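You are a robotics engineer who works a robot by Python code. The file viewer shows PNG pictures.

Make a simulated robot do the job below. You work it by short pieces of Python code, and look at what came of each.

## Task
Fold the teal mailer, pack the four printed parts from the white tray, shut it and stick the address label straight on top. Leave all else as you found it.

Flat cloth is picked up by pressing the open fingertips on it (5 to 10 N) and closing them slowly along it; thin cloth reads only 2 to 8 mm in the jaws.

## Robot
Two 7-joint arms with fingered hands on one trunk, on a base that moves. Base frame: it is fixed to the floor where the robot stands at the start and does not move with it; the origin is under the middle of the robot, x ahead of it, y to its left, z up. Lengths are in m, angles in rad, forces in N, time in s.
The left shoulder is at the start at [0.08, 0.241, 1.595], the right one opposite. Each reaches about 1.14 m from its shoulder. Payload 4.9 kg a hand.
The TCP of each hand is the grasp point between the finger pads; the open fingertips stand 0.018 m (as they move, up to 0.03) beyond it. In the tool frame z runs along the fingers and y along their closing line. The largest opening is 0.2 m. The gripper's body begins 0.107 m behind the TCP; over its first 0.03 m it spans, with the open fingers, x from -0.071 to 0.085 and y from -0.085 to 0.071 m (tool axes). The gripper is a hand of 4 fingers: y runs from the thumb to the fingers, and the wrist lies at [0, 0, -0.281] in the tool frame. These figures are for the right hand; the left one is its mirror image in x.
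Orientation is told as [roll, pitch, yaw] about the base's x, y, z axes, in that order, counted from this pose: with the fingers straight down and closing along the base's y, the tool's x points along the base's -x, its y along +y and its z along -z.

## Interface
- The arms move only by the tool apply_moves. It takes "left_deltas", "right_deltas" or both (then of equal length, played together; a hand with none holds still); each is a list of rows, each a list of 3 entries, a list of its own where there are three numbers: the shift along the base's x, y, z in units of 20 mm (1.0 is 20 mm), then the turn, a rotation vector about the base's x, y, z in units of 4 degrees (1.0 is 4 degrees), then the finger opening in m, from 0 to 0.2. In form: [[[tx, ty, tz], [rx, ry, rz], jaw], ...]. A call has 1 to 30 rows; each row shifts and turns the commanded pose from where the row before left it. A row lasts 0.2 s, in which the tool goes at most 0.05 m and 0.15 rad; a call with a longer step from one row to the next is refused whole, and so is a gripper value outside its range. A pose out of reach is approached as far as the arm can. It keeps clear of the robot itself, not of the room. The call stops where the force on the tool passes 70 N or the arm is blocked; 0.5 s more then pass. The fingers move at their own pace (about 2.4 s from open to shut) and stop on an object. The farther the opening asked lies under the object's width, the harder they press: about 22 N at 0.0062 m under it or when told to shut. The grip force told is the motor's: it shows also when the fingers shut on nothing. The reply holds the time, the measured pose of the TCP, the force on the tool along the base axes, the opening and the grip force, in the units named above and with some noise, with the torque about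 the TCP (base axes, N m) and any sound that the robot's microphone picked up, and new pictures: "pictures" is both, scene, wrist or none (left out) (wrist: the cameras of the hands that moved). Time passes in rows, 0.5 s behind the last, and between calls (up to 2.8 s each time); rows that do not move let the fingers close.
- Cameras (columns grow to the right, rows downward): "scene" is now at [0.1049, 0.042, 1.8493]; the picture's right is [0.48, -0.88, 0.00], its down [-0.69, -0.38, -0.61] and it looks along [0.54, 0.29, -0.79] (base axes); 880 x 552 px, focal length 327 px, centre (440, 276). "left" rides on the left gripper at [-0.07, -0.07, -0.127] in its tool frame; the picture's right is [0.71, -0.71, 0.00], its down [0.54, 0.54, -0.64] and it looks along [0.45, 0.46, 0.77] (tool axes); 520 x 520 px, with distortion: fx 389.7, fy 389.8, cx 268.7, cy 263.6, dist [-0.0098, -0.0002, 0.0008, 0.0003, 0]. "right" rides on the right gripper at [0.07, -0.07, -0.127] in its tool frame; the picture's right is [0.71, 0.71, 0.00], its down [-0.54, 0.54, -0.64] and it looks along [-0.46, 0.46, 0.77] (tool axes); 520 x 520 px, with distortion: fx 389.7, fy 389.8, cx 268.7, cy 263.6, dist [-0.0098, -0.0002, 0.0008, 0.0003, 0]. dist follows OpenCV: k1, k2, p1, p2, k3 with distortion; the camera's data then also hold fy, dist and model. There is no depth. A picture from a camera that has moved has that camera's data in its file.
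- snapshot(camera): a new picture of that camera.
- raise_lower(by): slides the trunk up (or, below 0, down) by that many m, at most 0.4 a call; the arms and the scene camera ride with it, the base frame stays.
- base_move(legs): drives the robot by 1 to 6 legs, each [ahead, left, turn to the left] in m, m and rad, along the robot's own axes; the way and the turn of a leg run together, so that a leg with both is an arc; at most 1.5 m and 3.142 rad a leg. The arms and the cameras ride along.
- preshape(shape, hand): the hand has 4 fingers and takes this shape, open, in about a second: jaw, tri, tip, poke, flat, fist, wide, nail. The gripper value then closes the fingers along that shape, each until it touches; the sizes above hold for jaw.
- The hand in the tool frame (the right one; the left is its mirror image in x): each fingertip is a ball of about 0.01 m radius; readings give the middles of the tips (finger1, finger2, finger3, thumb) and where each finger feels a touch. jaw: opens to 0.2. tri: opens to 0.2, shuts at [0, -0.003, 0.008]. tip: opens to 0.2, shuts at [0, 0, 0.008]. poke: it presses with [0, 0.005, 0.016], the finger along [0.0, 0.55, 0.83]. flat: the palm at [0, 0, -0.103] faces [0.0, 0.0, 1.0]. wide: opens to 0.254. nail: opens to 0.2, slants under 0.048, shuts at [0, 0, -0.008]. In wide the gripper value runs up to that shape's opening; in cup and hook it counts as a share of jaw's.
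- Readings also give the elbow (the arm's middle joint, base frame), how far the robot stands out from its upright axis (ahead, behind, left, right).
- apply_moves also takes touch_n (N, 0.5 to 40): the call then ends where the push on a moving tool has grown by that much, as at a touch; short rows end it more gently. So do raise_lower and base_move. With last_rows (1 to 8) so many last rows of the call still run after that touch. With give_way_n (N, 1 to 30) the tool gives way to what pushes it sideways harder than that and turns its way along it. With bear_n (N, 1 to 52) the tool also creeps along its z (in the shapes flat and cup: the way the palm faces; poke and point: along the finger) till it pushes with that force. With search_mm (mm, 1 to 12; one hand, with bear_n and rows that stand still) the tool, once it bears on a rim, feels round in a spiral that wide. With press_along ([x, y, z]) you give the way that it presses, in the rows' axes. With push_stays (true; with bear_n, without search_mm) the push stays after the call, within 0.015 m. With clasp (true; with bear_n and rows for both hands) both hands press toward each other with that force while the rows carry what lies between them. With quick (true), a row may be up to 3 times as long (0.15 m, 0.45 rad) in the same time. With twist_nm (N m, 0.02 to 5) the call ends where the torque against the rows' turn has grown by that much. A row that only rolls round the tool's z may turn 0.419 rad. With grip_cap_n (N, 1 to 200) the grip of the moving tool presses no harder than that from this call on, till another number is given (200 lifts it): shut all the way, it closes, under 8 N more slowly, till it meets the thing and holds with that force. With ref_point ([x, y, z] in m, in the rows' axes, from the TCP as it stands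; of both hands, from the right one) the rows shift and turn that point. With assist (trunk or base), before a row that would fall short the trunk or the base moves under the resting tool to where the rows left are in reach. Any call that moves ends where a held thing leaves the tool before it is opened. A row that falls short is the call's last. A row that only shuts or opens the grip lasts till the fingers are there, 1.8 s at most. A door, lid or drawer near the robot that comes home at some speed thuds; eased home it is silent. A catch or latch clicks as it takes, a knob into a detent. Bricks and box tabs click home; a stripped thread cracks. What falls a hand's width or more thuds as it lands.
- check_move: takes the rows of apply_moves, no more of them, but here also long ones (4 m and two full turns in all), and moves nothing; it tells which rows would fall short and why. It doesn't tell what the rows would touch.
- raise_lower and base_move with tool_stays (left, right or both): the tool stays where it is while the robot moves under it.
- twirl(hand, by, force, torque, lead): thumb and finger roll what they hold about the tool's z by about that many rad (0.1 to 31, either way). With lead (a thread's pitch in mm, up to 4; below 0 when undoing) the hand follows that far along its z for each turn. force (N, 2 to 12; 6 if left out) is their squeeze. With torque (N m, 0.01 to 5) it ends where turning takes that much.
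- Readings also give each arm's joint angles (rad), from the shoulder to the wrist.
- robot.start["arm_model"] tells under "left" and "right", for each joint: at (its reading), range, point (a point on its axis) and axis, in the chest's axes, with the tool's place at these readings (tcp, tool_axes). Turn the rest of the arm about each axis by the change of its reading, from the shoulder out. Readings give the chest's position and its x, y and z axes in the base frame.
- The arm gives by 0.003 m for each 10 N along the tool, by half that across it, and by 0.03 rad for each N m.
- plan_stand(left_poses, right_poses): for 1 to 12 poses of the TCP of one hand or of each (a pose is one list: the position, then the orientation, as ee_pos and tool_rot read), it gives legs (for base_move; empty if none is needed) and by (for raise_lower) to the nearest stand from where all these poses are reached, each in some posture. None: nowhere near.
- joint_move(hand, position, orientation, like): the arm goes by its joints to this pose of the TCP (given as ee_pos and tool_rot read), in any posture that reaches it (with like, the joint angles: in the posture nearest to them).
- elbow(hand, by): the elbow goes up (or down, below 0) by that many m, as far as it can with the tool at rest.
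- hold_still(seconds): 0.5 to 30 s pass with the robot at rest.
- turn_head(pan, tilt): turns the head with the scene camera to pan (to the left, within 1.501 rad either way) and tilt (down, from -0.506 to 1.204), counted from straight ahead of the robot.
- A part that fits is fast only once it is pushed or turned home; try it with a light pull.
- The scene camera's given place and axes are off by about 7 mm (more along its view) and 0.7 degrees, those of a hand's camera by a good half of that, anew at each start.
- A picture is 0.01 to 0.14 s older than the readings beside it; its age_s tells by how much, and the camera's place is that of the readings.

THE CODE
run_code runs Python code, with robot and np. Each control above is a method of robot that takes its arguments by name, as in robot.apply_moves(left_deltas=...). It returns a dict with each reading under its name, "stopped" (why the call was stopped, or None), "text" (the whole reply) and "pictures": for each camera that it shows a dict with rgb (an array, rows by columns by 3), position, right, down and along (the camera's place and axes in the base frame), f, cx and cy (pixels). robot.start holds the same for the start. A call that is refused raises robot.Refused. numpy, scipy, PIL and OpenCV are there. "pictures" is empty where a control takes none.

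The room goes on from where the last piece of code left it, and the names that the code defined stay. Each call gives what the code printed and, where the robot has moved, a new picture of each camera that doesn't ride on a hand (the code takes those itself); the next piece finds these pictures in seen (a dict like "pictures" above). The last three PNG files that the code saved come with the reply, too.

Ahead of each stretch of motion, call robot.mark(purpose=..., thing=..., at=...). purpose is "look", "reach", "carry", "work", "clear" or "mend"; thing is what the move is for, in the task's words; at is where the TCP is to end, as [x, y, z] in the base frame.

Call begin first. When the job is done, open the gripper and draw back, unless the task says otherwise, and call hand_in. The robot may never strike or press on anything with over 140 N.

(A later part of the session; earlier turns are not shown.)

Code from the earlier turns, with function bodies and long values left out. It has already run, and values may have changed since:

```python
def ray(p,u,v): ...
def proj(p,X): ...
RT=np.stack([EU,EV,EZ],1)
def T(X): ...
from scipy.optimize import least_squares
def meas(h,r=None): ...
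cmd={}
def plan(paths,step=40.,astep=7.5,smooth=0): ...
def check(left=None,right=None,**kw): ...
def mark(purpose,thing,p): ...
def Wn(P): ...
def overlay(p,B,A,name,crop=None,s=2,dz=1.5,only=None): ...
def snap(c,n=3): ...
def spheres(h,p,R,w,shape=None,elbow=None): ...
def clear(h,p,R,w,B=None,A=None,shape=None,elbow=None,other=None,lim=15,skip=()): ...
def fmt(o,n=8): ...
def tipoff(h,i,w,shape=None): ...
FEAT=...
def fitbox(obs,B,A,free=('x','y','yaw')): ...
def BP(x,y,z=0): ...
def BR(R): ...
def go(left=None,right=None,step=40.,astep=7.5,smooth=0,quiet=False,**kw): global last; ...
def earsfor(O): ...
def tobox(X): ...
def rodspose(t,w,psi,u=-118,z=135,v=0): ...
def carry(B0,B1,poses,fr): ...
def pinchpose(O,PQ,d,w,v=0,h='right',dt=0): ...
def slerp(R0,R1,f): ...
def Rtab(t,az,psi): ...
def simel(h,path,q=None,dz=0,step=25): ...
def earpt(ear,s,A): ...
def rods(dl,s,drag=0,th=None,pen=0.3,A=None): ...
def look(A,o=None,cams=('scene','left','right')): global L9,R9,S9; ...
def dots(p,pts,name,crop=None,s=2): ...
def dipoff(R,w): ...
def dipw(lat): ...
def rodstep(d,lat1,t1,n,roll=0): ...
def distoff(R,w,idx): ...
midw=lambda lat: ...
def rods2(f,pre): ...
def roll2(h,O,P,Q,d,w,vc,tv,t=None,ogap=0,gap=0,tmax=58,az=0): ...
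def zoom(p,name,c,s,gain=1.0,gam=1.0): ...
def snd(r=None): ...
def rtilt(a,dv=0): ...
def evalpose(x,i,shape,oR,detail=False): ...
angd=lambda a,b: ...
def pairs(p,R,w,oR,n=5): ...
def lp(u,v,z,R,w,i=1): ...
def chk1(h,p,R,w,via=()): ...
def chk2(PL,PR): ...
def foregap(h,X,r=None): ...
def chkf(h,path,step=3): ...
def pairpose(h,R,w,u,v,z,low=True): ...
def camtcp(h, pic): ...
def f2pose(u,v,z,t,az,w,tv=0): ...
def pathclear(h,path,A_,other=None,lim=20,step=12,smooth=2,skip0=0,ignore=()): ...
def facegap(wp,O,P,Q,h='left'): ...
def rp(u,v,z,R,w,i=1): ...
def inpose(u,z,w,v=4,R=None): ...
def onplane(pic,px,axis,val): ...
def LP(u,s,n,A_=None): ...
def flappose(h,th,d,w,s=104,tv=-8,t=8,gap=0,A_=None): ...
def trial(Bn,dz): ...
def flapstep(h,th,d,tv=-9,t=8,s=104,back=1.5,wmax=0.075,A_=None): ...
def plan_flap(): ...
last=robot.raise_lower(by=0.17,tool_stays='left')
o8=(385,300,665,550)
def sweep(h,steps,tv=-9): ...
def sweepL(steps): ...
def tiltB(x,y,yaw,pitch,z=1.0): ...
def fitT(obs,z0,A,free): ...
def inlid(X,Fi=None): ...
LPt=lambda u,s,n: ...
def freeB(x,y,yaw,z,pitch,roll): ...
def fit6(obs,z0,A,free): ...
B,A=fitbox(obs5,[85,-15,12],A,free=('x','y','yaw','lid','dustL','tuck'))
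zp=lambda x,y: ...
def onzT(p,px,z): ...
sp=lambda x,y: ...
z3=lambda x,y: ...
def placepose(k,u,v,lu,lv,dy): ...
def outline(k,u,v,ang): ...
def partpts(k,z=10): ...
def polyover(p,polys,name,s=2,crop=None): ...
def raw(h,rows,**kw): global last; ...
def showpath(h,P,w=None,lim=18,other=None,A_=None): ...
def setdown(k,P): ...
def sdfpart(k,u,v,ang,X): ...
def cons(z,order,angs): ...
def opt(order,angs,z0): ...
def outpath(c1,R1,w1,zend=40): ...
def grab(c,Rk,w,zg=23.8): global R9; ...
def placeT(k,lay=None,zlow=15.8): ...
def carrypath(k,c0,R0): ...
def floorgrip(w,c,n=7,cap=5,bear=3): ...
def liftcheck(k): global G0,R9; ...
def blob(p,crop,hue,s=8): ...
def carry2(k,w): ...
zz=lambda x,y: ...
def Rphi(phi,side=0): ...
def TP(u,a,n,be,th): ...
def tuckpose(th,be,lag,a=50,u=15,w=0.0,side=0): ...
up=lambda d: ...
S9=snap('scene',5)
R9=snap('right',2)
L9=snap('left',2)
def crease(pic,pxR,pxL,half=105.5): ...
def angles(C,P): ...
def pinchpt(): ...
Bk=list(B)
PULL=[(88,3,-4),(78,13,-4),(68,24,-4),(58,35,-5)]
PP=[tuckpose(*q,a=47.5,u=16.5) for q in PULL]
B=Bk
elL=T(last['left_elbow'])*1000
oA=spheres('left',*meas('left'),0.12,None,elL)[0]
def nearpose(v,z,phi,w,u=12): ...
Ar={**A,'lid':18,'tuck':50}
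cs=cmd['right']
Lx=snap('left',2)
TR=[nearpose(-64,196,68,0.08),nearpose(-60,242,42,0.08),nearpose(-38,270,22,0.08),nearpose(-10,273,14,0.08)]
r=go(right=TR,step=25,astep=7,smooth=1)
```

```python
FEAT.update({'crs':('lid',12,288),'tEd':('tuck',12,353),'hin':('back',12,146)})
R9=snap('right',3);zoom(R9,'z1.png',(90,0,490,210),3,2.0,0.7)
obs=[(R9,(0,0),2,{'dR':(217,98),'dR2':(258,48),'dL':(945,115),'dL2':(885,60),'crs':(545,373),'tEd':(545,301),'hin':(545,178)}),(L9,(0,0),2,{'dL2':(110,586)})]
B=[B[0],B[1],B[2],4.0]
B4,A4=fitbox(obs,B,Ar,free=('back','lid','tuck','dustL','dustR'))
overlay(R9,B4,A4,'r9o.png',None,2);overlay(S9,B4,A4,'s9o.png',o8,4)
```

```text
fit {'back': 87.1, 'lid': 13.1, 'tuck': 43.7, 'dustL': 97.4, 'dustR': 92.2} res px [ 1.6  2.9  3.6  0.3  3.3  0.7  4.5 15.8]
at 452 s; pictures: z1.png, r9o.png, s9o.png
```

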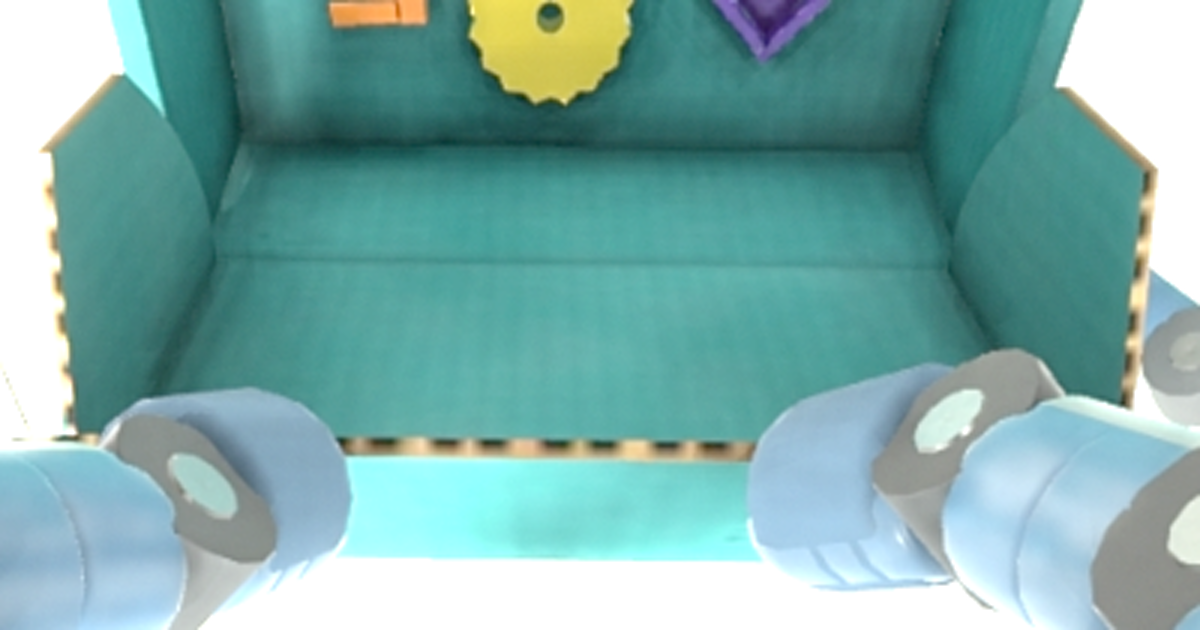

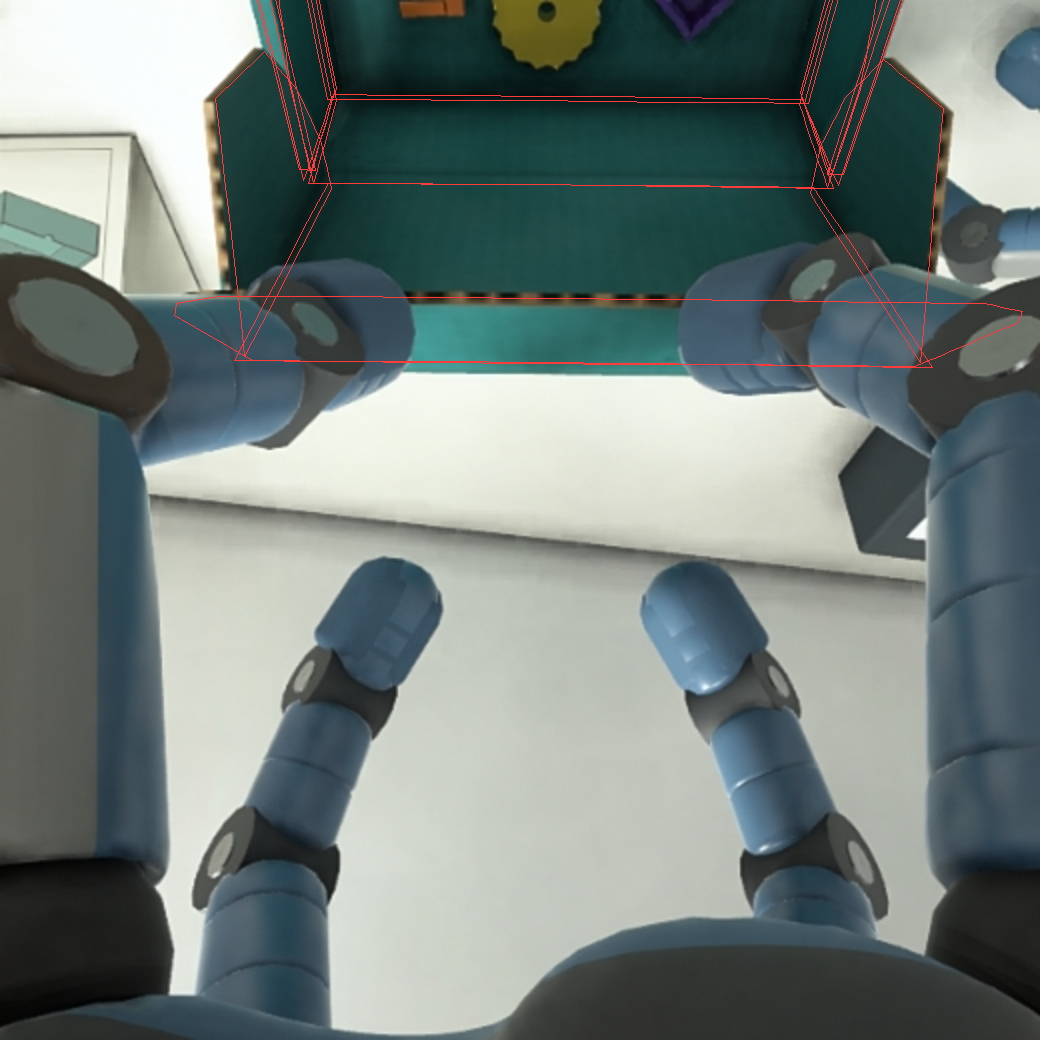

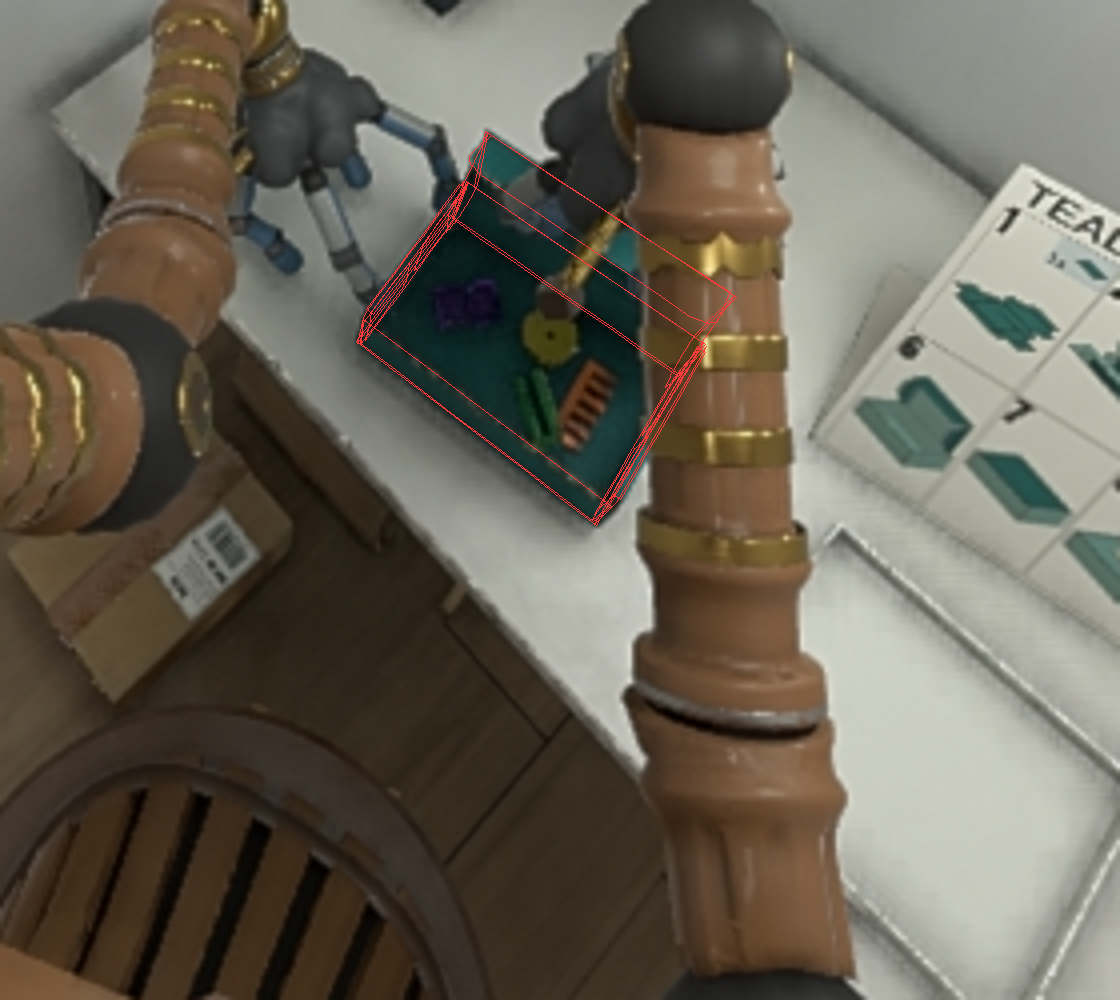

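```python
HG=np.array([76.5,75.0]);LL_=144.5
def link(lean,th,a=66,n=0):
    l=np.radians(lean);t=np.radians(lean+th);C=HG+LL_*np.array([-np.sin(l),np.cos(l)])
    return C+a*np.array([-np.sin(t),np.cos(t)])+n*np.array([np.cos(t),np.sin(t)])
CL=[(10,45,14),(17,56,15),(25,68,18),(34,80,22),(44,92,26),(53,101,29),(60,104,31)]
def closepose(lean,th,phi,a0=53,w=0.08,gap=0):
    a=a0-9.5*np.radians((lean+th-phi)-(55-14));X=link(lean,th,a,11.5+gap);return nearpose(X[0],X[1],phi,w,u=8),a
def Aof(lean,th): return {**A,'back':88,'lid':lean+2,'tuck':th,'dustL':97,'dustR':92}
PC=[]
for q in CL+[(68,103,29)]:
    p,a=closepose(*q);PC.append(p)
    print(q,'a',round(a),'tip',link(q[0],q[1]).round(1),'crease',link(q[0],q[1],0).round(),tobox(p[0]).round(),fmt(clear('right',*p,B,Aof(*q[:2]),None,None,oA,lim=25,skip=('tuck',)),6))
pre=closepose(*CL[0],gap=9)[0]
check(right=[pre]+PC)
```

```text
(10, 45, 14) a 53 tip [ -2.7 255.2] crease [ 51. 217.] [  8.  47. 274.] 
(17, 56, 15) a 50 tip [-28.9 232.5] crease [ 34. 213.] [  8.  22. 256.] 
(25, 68, 18) a 47 tip [-50.5 202.5] crease [ 15. 206.] [  8.  -1. 234.] 
(34, 80, 22) a 45 tip [-64.6 168. ] crease [ -4. 195.] [  8. -20. 208.] f3t-lid:15 f2t-lid:15
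(44, 92, 26) a 42 tip [-69.7 131.5] crease [-24. 179.] [  8. -33. 180.] f2t-lid:13 f3t-lid:13 f3d-lid:21 f2d-lid:21
(53, 101, 29) a 39 tip [-67.8 102.6] crease [-39. 162.] [  8. -39. 156.] f3t-lid:11 f2t-lid:11 f3d-lid:20 f2d-lid:20
(60, 104, 31) a 38 tip [-66.8  83.8] crease [-49. 147.] [  8. -44. 140.] f2t-lid:10 f3t-lid:10 f3d-lid:19 f2d-lid:19
(68, 103, 29) a 36 tip [-67.8  63.9] crease [-57. 129.] [  8. -48. 120.] f3t-lid:4 f2t-lid:4 f4t-front:9 f1t-front:9 f4d-front:13 f1d-front:13
9 rows: every row is in reach
right fingertips at the last pose, as now bent (base frame): [[0.631, 0.342, 0.945], [0.687, 0.37, 0.979], [0.718, 0.306, 0.979], [0.663, 0.279, 0.945]]
at 452 s; pictures: scene
```

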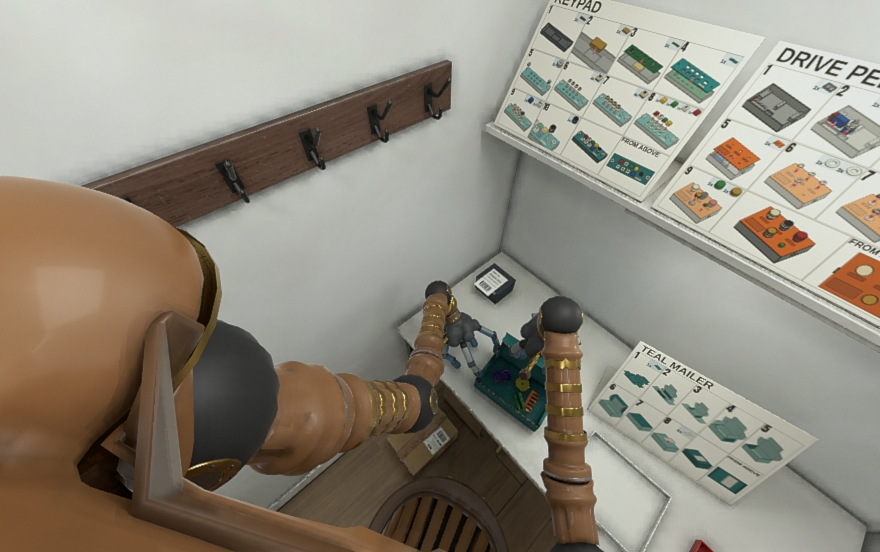

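```python
CL=[(10,45,14),(18,54,15),(27,66,18),(35.5,79,22),(44,92,26),(53,101,29),(60,104,31)]
PC=[closepose(*q)[0] for q in CL];pre=closepose(*CL[0],gap=10)[0]
mark('work','lid of the teal mailer: shut it with the tuck inside',PC[-1][0])
r=go(right=[pre+(14,),PC[0]+(6,)]+PC[1:5],step=11,astep=5,smooth=1);snd(r)
def showtouch(h='right'):
    p,R=meas(h);print('tips',[tobox(p+R@np.array(t)*1000).round(1).tolist() for t in last[h+'_fingertips']],'touch',[None if t is None else tobox(p+R@np.array(t)*1000).round(1).tolist() for t in last.get(h+'_touch',[])])
showtouch();look(Aof(44,92))
```

```text
t=456.5 
 L p[-73.4 -41.5  65. ] z[ 0.58  0.1  -0.81] F[-1.5 -0.  11.9] w0.1196 g0.1 el[  15. -359.  465.] touch [[-16.0, -86.0, 78.0], [-36.0, 21.0, 77.0], None, None]
 R p[ 95.8 -36.3 180.8] z[-0.08  0.43 -0.9 ] F[ 1.4 -3.5  3.4] w0.0802 g0.2 el[ 480. -364.  423.] touch [[61.0, -63.0, 150.0], None, None, None]
SOUND: []
tips [[-26.8, -63.0, 157.6], [-28.3, 1.5, 189.0], [42.9, 1.3, 188.9], [44.5, -62.1, 157.9]] touch [[-31.2, -54.2, 149.6], None, None, None]
at 456 s; pictures: scene, s9o.png, l9o.png, r9o.png
```

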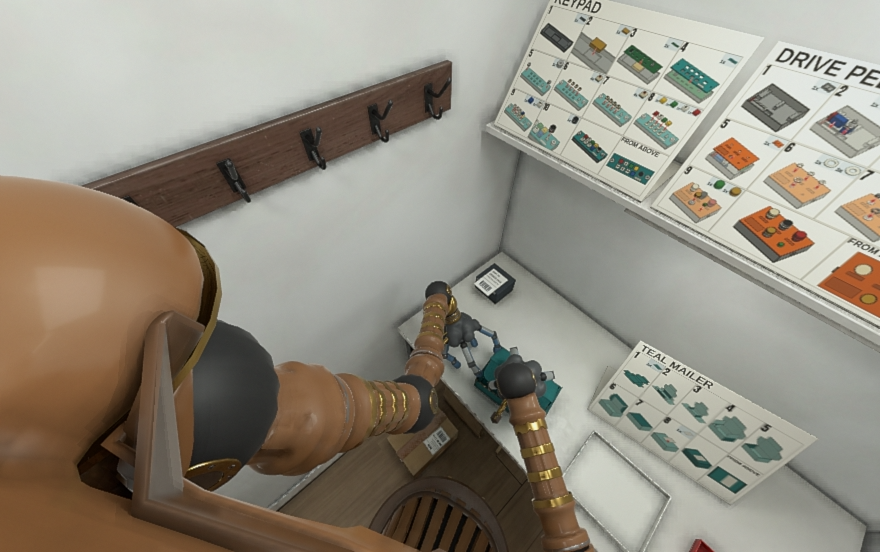

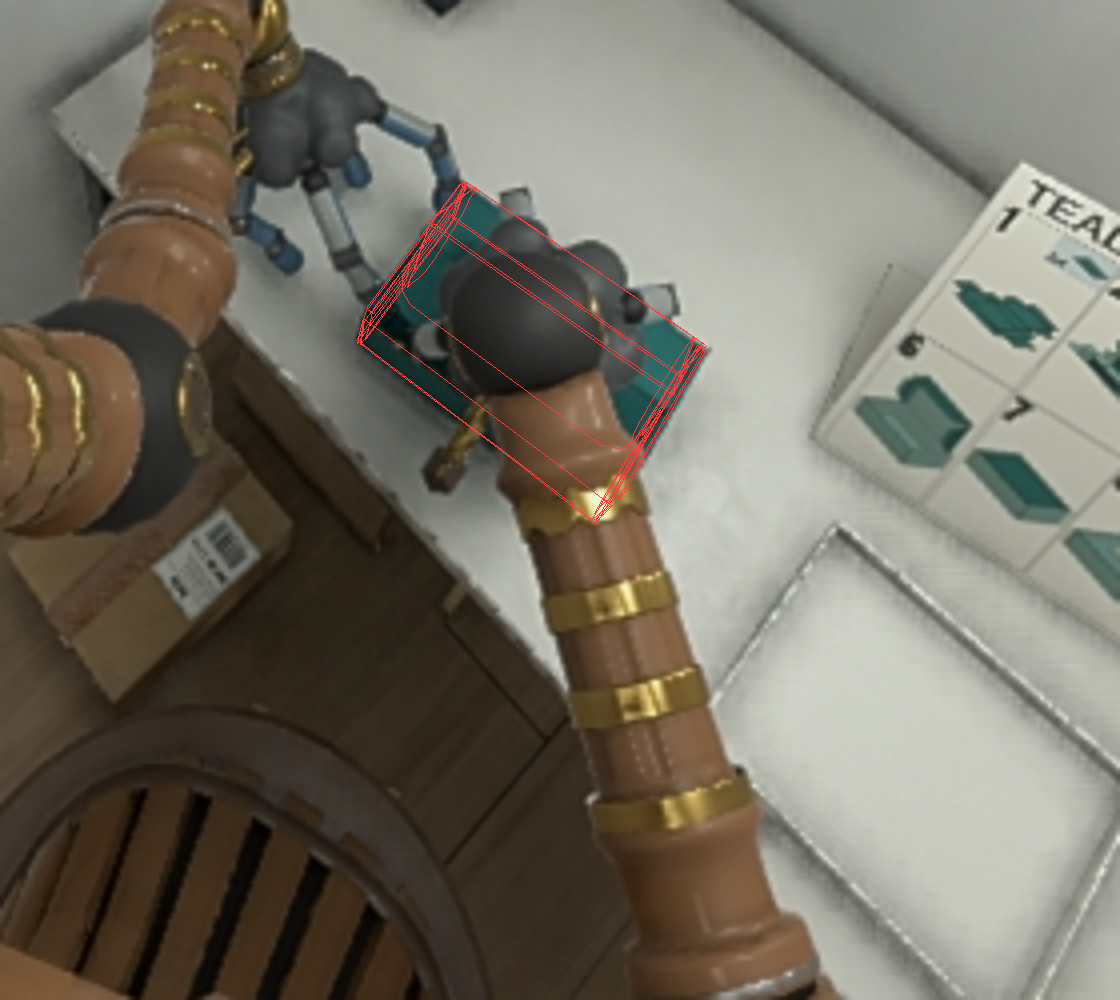

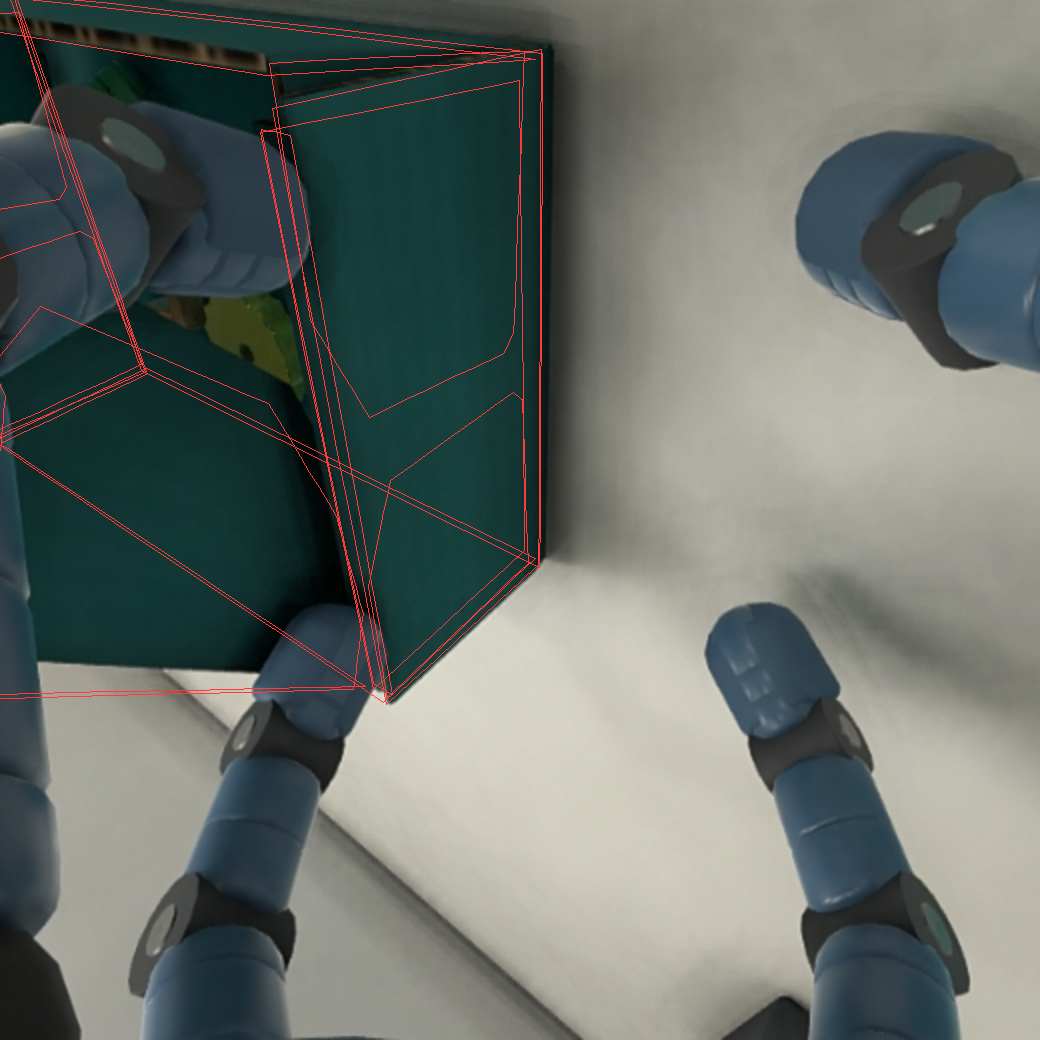

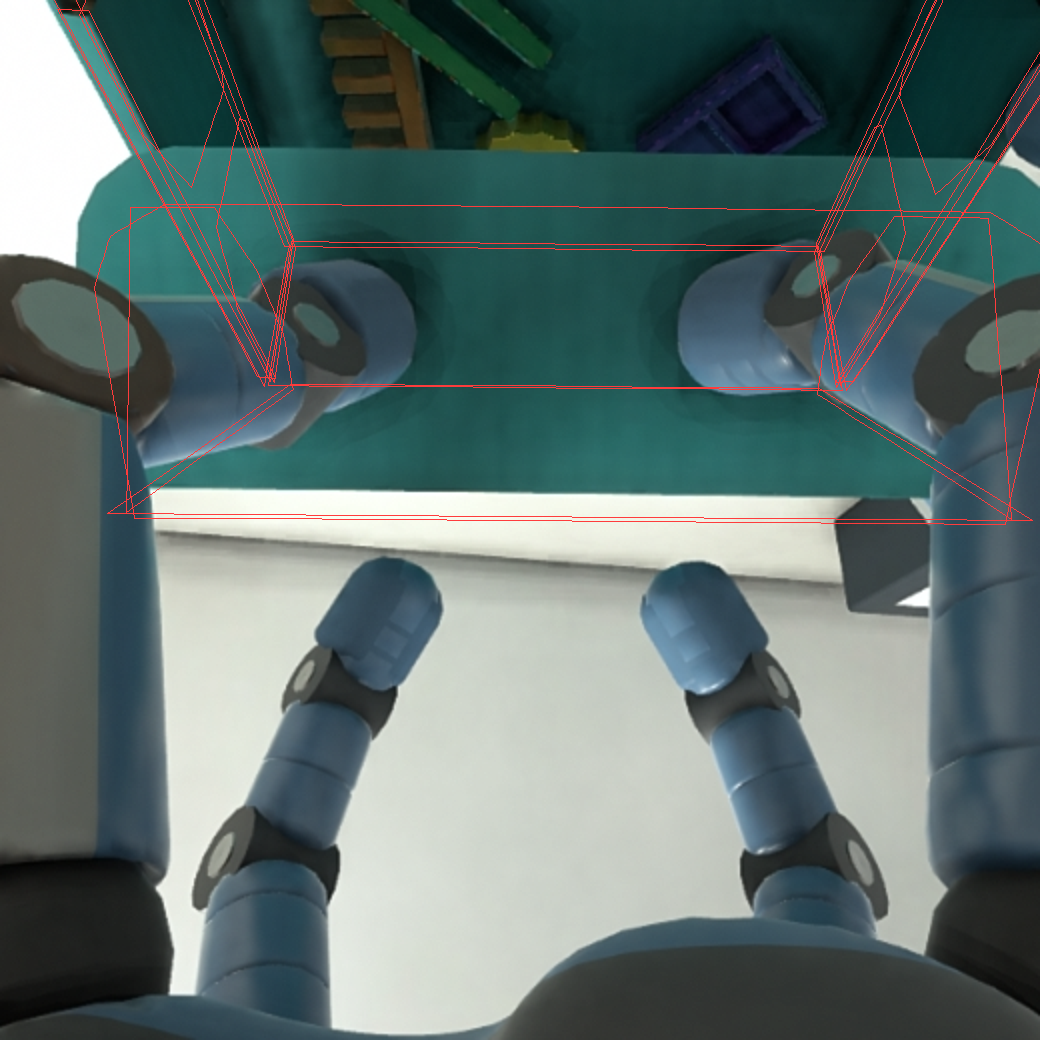

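```python
def ray2(pic,px):
    o,d=ray(pic,*px);return tobox(T(o)*1000),BR(np.eye(3)).T@(d@RT)
def state(pic,yc,yt,X=None,x=545):
    def dist(P,y):
        o,d=ray2(pic,(x/2,y/2));d2=d[1:]/np.linalg.norm(d[1:]);q=P-o[1:];return q[0]*d2[1]-q[1]*d2[0]
    def f(z):
        global LL_
        LL_=z[2];C=link(z[0],z[1],0,1.0);E=link(z[0],z[1],66,1.5);o=[dist(C,yc),dist(E,yt),(z[2]-144.5)*0.3]
        if X is not None:
            t=np.radians(z[0]+z[1]);o.append((X-link(z[0],z[1],0,0))@[np.cos(t),np.sin(t)]-1.5)
        return o
    s=least_squares(f,[47,90,144.5]);f(s.x);z=s.x;print('lean,tuck,L',z.round(1),'res',s.fun.round(1),'tip',link(z[0],z[1]).round(1),'crease',link(z[0],z[1],0).round(1),'a',None if X is None else np.linalg.norm(X-link(z[0],z[1],0)).round(1));return z
zst=state(R9,493,153,np.array([-54.2,149.6]))
# check the depth by the tuck's width: its straight edge ends at u=82, its side is at u=99
E=link(zst[0],zst[1],66,1.5);print([ (np.array(proj(R9,Wn(BP(u,*link(zst[0],zst[1],a,1.5)))))*2).round() for u,a in ((82,66),(99,50),(-82,66))])
for q in [(20,27),(255,68)]: print('front wall top inner edge',onplane(L9,(q[0]/2,q[1]/2+3),2,75).round(1))
```

```text
lean,tuck,L [ 47.4  89.9 145.2] res [ 0.4 -0.4  0.2 -0.1] tip [-75.2 124.8] crease [-30.4 173.3] a 33.6
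[array([147., 152.]), array([ 72., 242.]), array([1014.,  161.])]
front wall top inner edge [-36.4 -79.2  75. ]
front wall top inner edge [-110.   -78.7   75. ]
at 456 s; pictures: none, as the robot has not moved
```

```python
def cp2(lean,th,phi,ref,w=0.08):
    a=ref['a']-9.5*np.radians((lean+th-phi)-ref['rel']);X=link(lean,th,a,ref['n']);p,R,w=nearpose(X[0],X[1],phi,w,u=8);return (p+ref['off'],R,w)
def mkref(z,phi):
    p,R=meas('right');tp=np.array(last['right_fingertips'])*1000;X=tobox(p+R@(tp[0]+tp[3])/2)[1:];t=np.radians(z[0]+z[1]);q=X-link(z[0],z[1],0)
    ref=dict(a=q@[-np.sin(t),np.cos(t)],n=q@[np.cos(t),np.sin(t)],rel=z[0]+z[1]-phi,off=np.zeros(3))
    ref['off']=cmd['right'][0]-cp2(z[0],z[1],phi,ref)[0];print(ref);return ref
ref=mkref(zst,26)
C2=[(53,98,28),(58.5,103,29)]
P2=[cp2(*q,ref) for q in C2]
for q,p in zip(C2,P2): print(q,link(q[0],q[1]).round(1),tobox(p[0]).round(1))
r=go(right=P2,step=9,astep=5);snd(r);showtouch();look(Aof(58.5,103))
```

```text
{'a': np.float64(33.223273854118176), 'n': np.float64(13.06648365652284), 'rel': np.float64(111.30863418431113), 'off': array([-0.2736,  1.5057, -0.6855])}
(53, 98, 28) [-71.5 104.7] [  8.  -37.3 164.7]
(58.5, 103, 29) [-68.3  88.3] [  8.  -40.7 150.6]
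t=457.8 
 L p[-73.7 -41.2  65.2] z[ 0.58  0.1  -0.81] F[-1.1  0.  13.4] w0.1196 g0.0 el[  14. -359.  463.] touch [[-15.0, -86.0, 75.0], [-35.0, 21.0, 76.0], None, None]
 R p[ 96.8 -45.8 151.4] z[-0.09  0.47 -0.88] F[ 2.  -4.1  3. ] w0.0799 g0.0 el[ 492. -369.  426.] touch [[62.0, -71.0, 119.0], None, None, None]
SOUND: []
tips [[-28.3, -70.6, 127.5], [-28.9, -8.6, 161.6], [42.3, -8.8, 161.3], [41.8, -71.6, 127.3]] touch [[-32.2, -62.1, 118.8], None, None, None]
at 458 s; pictures: scene, s9o.png, l9o.png, r9o.png
```

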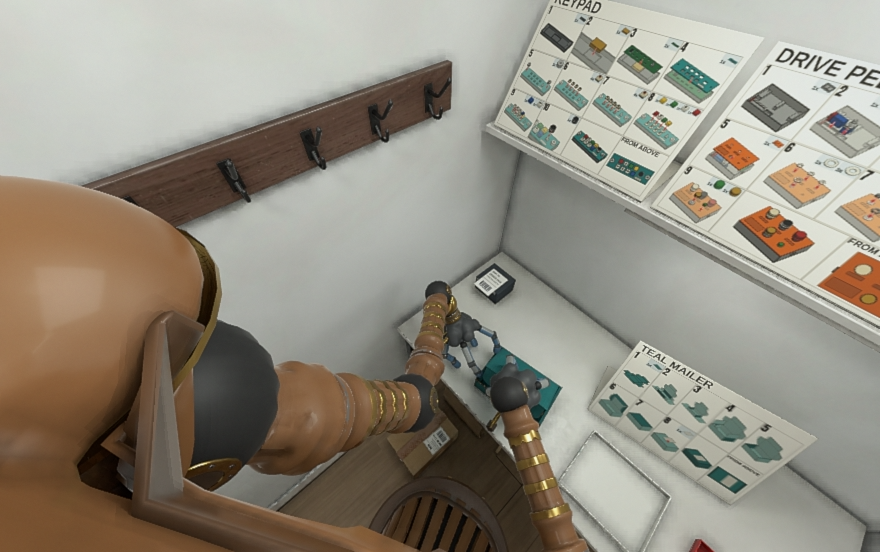

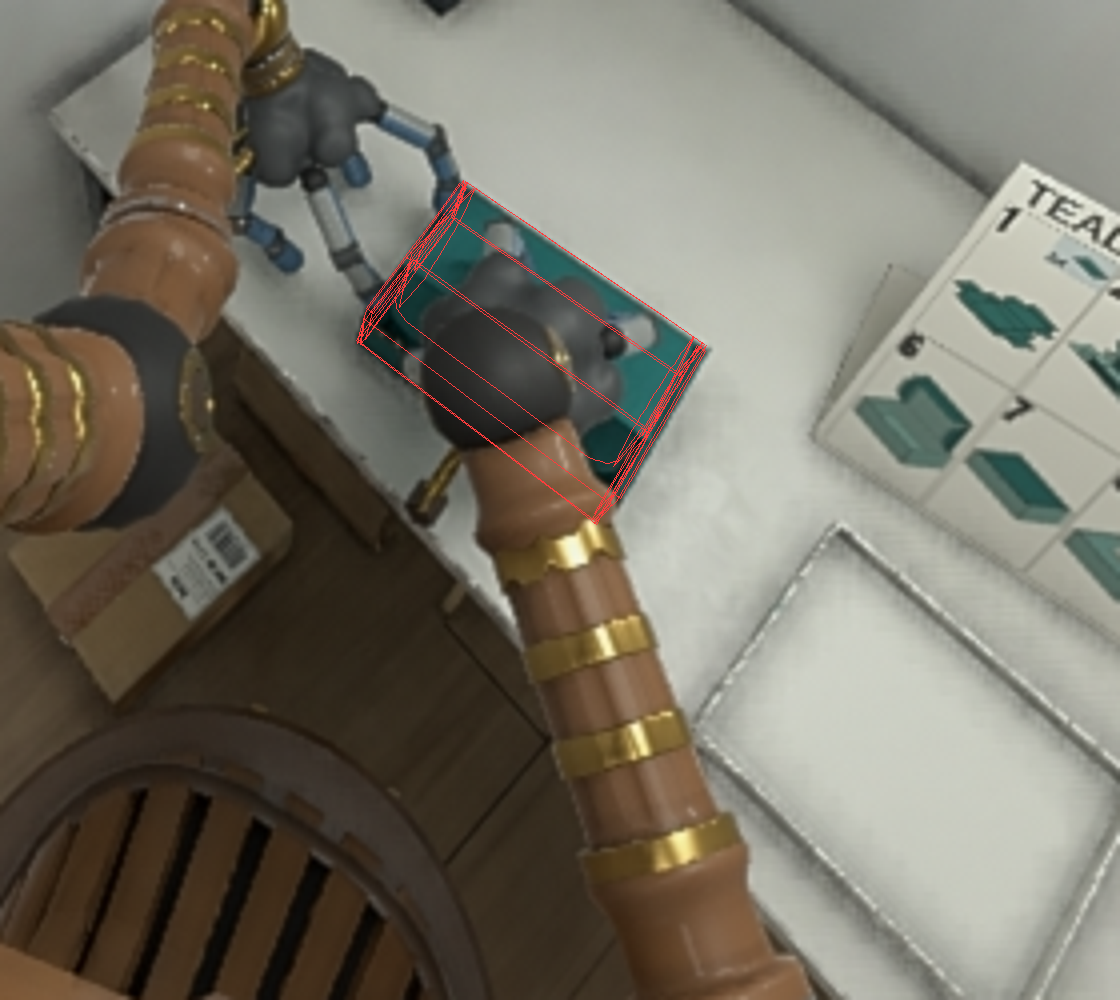

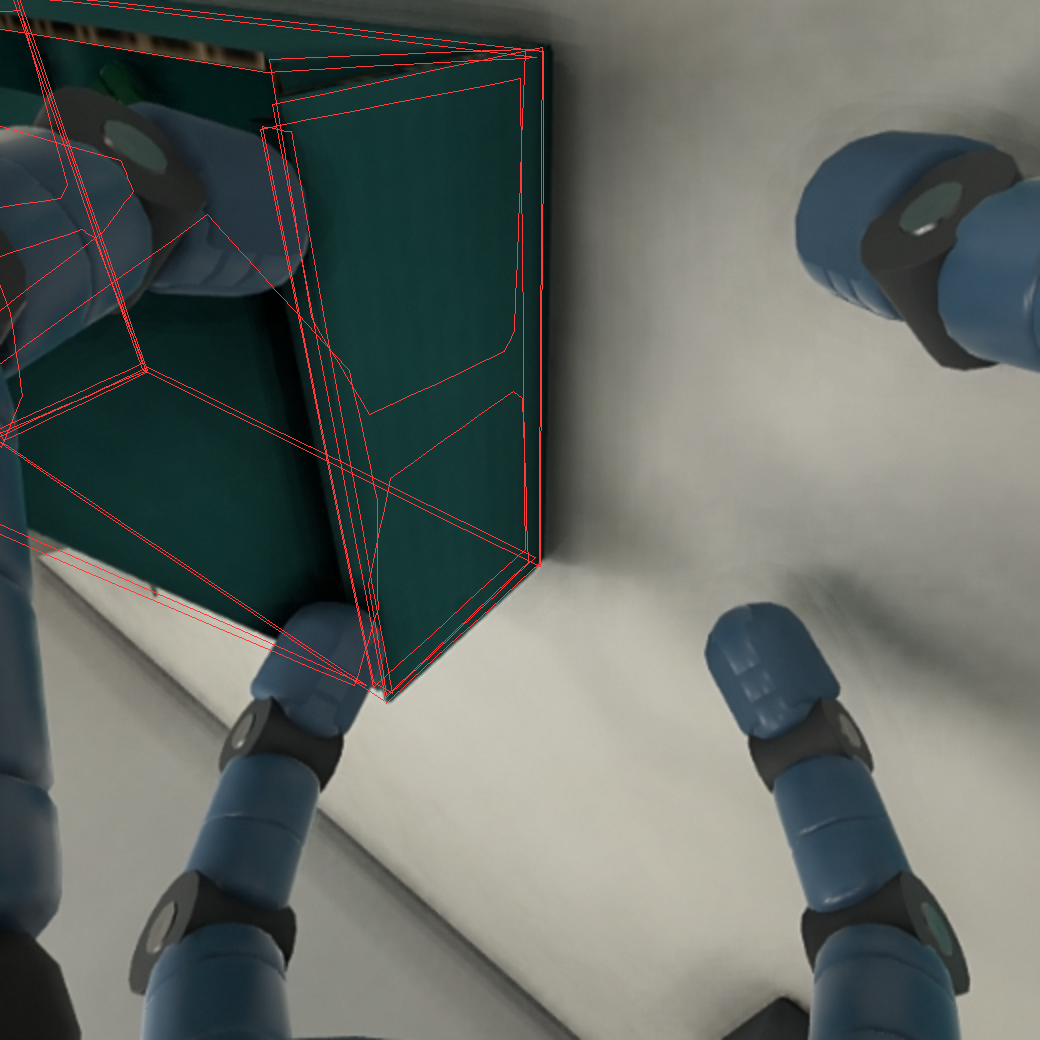

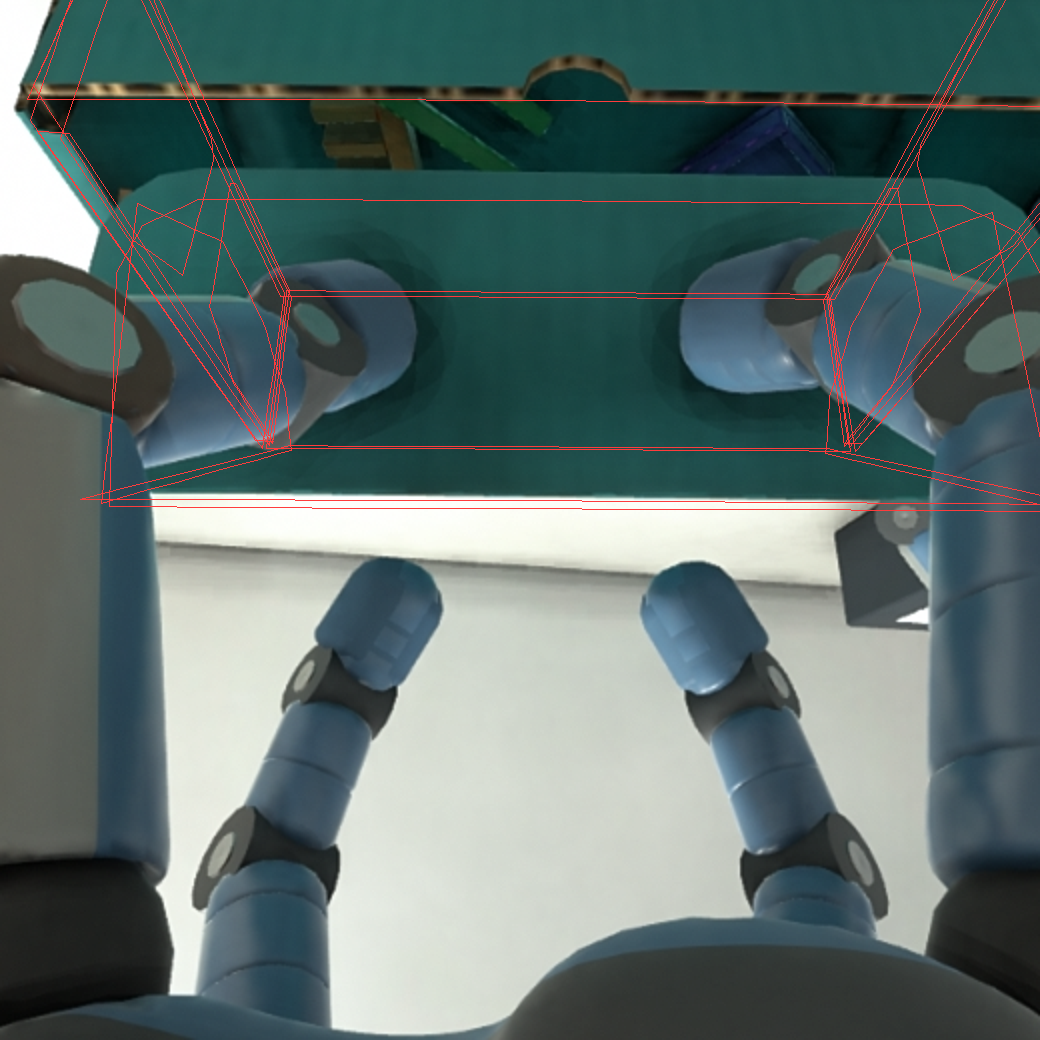

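```python
zst=state(R9,496,173,np.array([-62.1,118.8]))
for z in (74,76): print('wall inner top edge',onplane(R9,(300/2,98/2),2,z).round(1),'outer',onplane(R9,(300/2,85/2),2,z).round(1))
ref=mkref(zst,29)
C3=[(63,103,28),(68,101,26),(72,98.5,24)]
P3=[cp2(*q,ref) for q in C3]
def fartouch(p,R,w,lean):
    X=tobox(p+(R@tipoff('right',1,w)+R@tipoff('right',2,w))/2)[1:];l=np.radians(lean);q=X-HG;return (q@[-np.sin(l),np.cos(l)]).round(1),(q@[np.cos(l),np.sin(l)]).round(1)
for q,p in zip(C3,P3):
    X=tobox(p[0]+(p[1]@tipoff('right',0,.08)+p[1]@tipoff('right',3,.08))/2)
    print(q,'tip',link(q[0],q[1]).round(1),'near',X.round(1),'far s,n',fartouch(*p,q[0]))
```

```text
lean,tuck,L [ 59.5 101.  146.2] res [-0.2  0.3  0.5  0.3] tip [-71.5  87.1] crease [-49.4 149.2] a 33.0
wall inner top edge [ 57.7 -78.3  74. ] outer [ 56.9 -81.3  74. ]
wall inner top edge [ 57. -80.  76.] outer [ 56.2 -82.9  76. ]
{'a': np.float64(27.825930026662743), 'n': np.float64(13.137133936935243), 'rel': np.float64(131.4298679560042), 'off': array([-0.6236,  3.4312, -1.2563])}
(63, 103, 28) tip [-69.7  77.3] near [  8.  -69.5 117.3] far s,n (np.float64(108.7), np.float64(29.4))
(68, 101, 26) tip [-71.6  65. ] near [  8.  -73.4 105.6] far s,n (np.float64(103.1), np.float64(24.8))
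(72, 98.5, 24) tip [-73.4  55.1] near [  8.  -76.2  96.1] far s,n (np.float64(99.2), np.float64(20.2))
at 458 s; pictures: none, as the robot has not moved
```

```python
C3=[(63,103,27),(68,101.5,23),(72.5,99,18)]
P3=[cp2(*q,ref) for q in C3]
for q,p in zip(C3,P3): print(q,'far s,n',fartouch(*p,q[0]))
r=go(right=P3,step=7,astep=4);snd(r);showtouch();showtouch('left');look(Aof(72.5,99))
```

```text
(63, 103, 27) far s,n (np.float64(107.7), np.float64(28.8))
(68, 101.5, 23) far s,n (np.float64(100.3), np.float64(22.7))
(72.5, 99, 18) far s,n (np.float64(94.1), np.float64(15.0))
t=459.5 
 L p[-73.8 -41.2  65.3] z[ 0.58  0.1  -0.81] F[-1.4  1.2 13.5] w0.1195 g0.0 el[  12. -358.  463.] touch [[-16.0, -86.0, 77.0], [-36.0, 21.0, 77.0], None, None]
 R p[ 97.1 -48.5 115.3] z[-0.06  0.31 -0.95] F[-1.1 -4.1  3.5] w0.0804 g0.1 el[ 462. -360.  429.] touch [[63.0, -79.0, 87.0], [52.0, -21.0, 107.0], [129.0, -7.0, 108.0], [136.0, -65.0, 95.0]]
SOUND: []
tips [[-29.8, -76.9, 96.5], [-28.5, -10.1, 118.9], [42.0, -10.3, 118.9], [41.9, -77.0, 97.7]] touch [[-32.6, -69.9, 87.4], [-32.7, -11.3, 107.0], [45.1, -10.6, 107.8], [41.8, -69.2, 94.7]]
tips [[-115.5, -57.5, 88.2], [-115.9, 41.1, 87.3], [-196.0, 40.7, 29.8], [-195.5, -57.2, 30.1]] touch [[-111.1, -62.6, 76.5], [-111.6, 46.2, 76.7], None, None]
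at 459 s; pictures: scene, s9o.png, l9o.png, r9o.png
```

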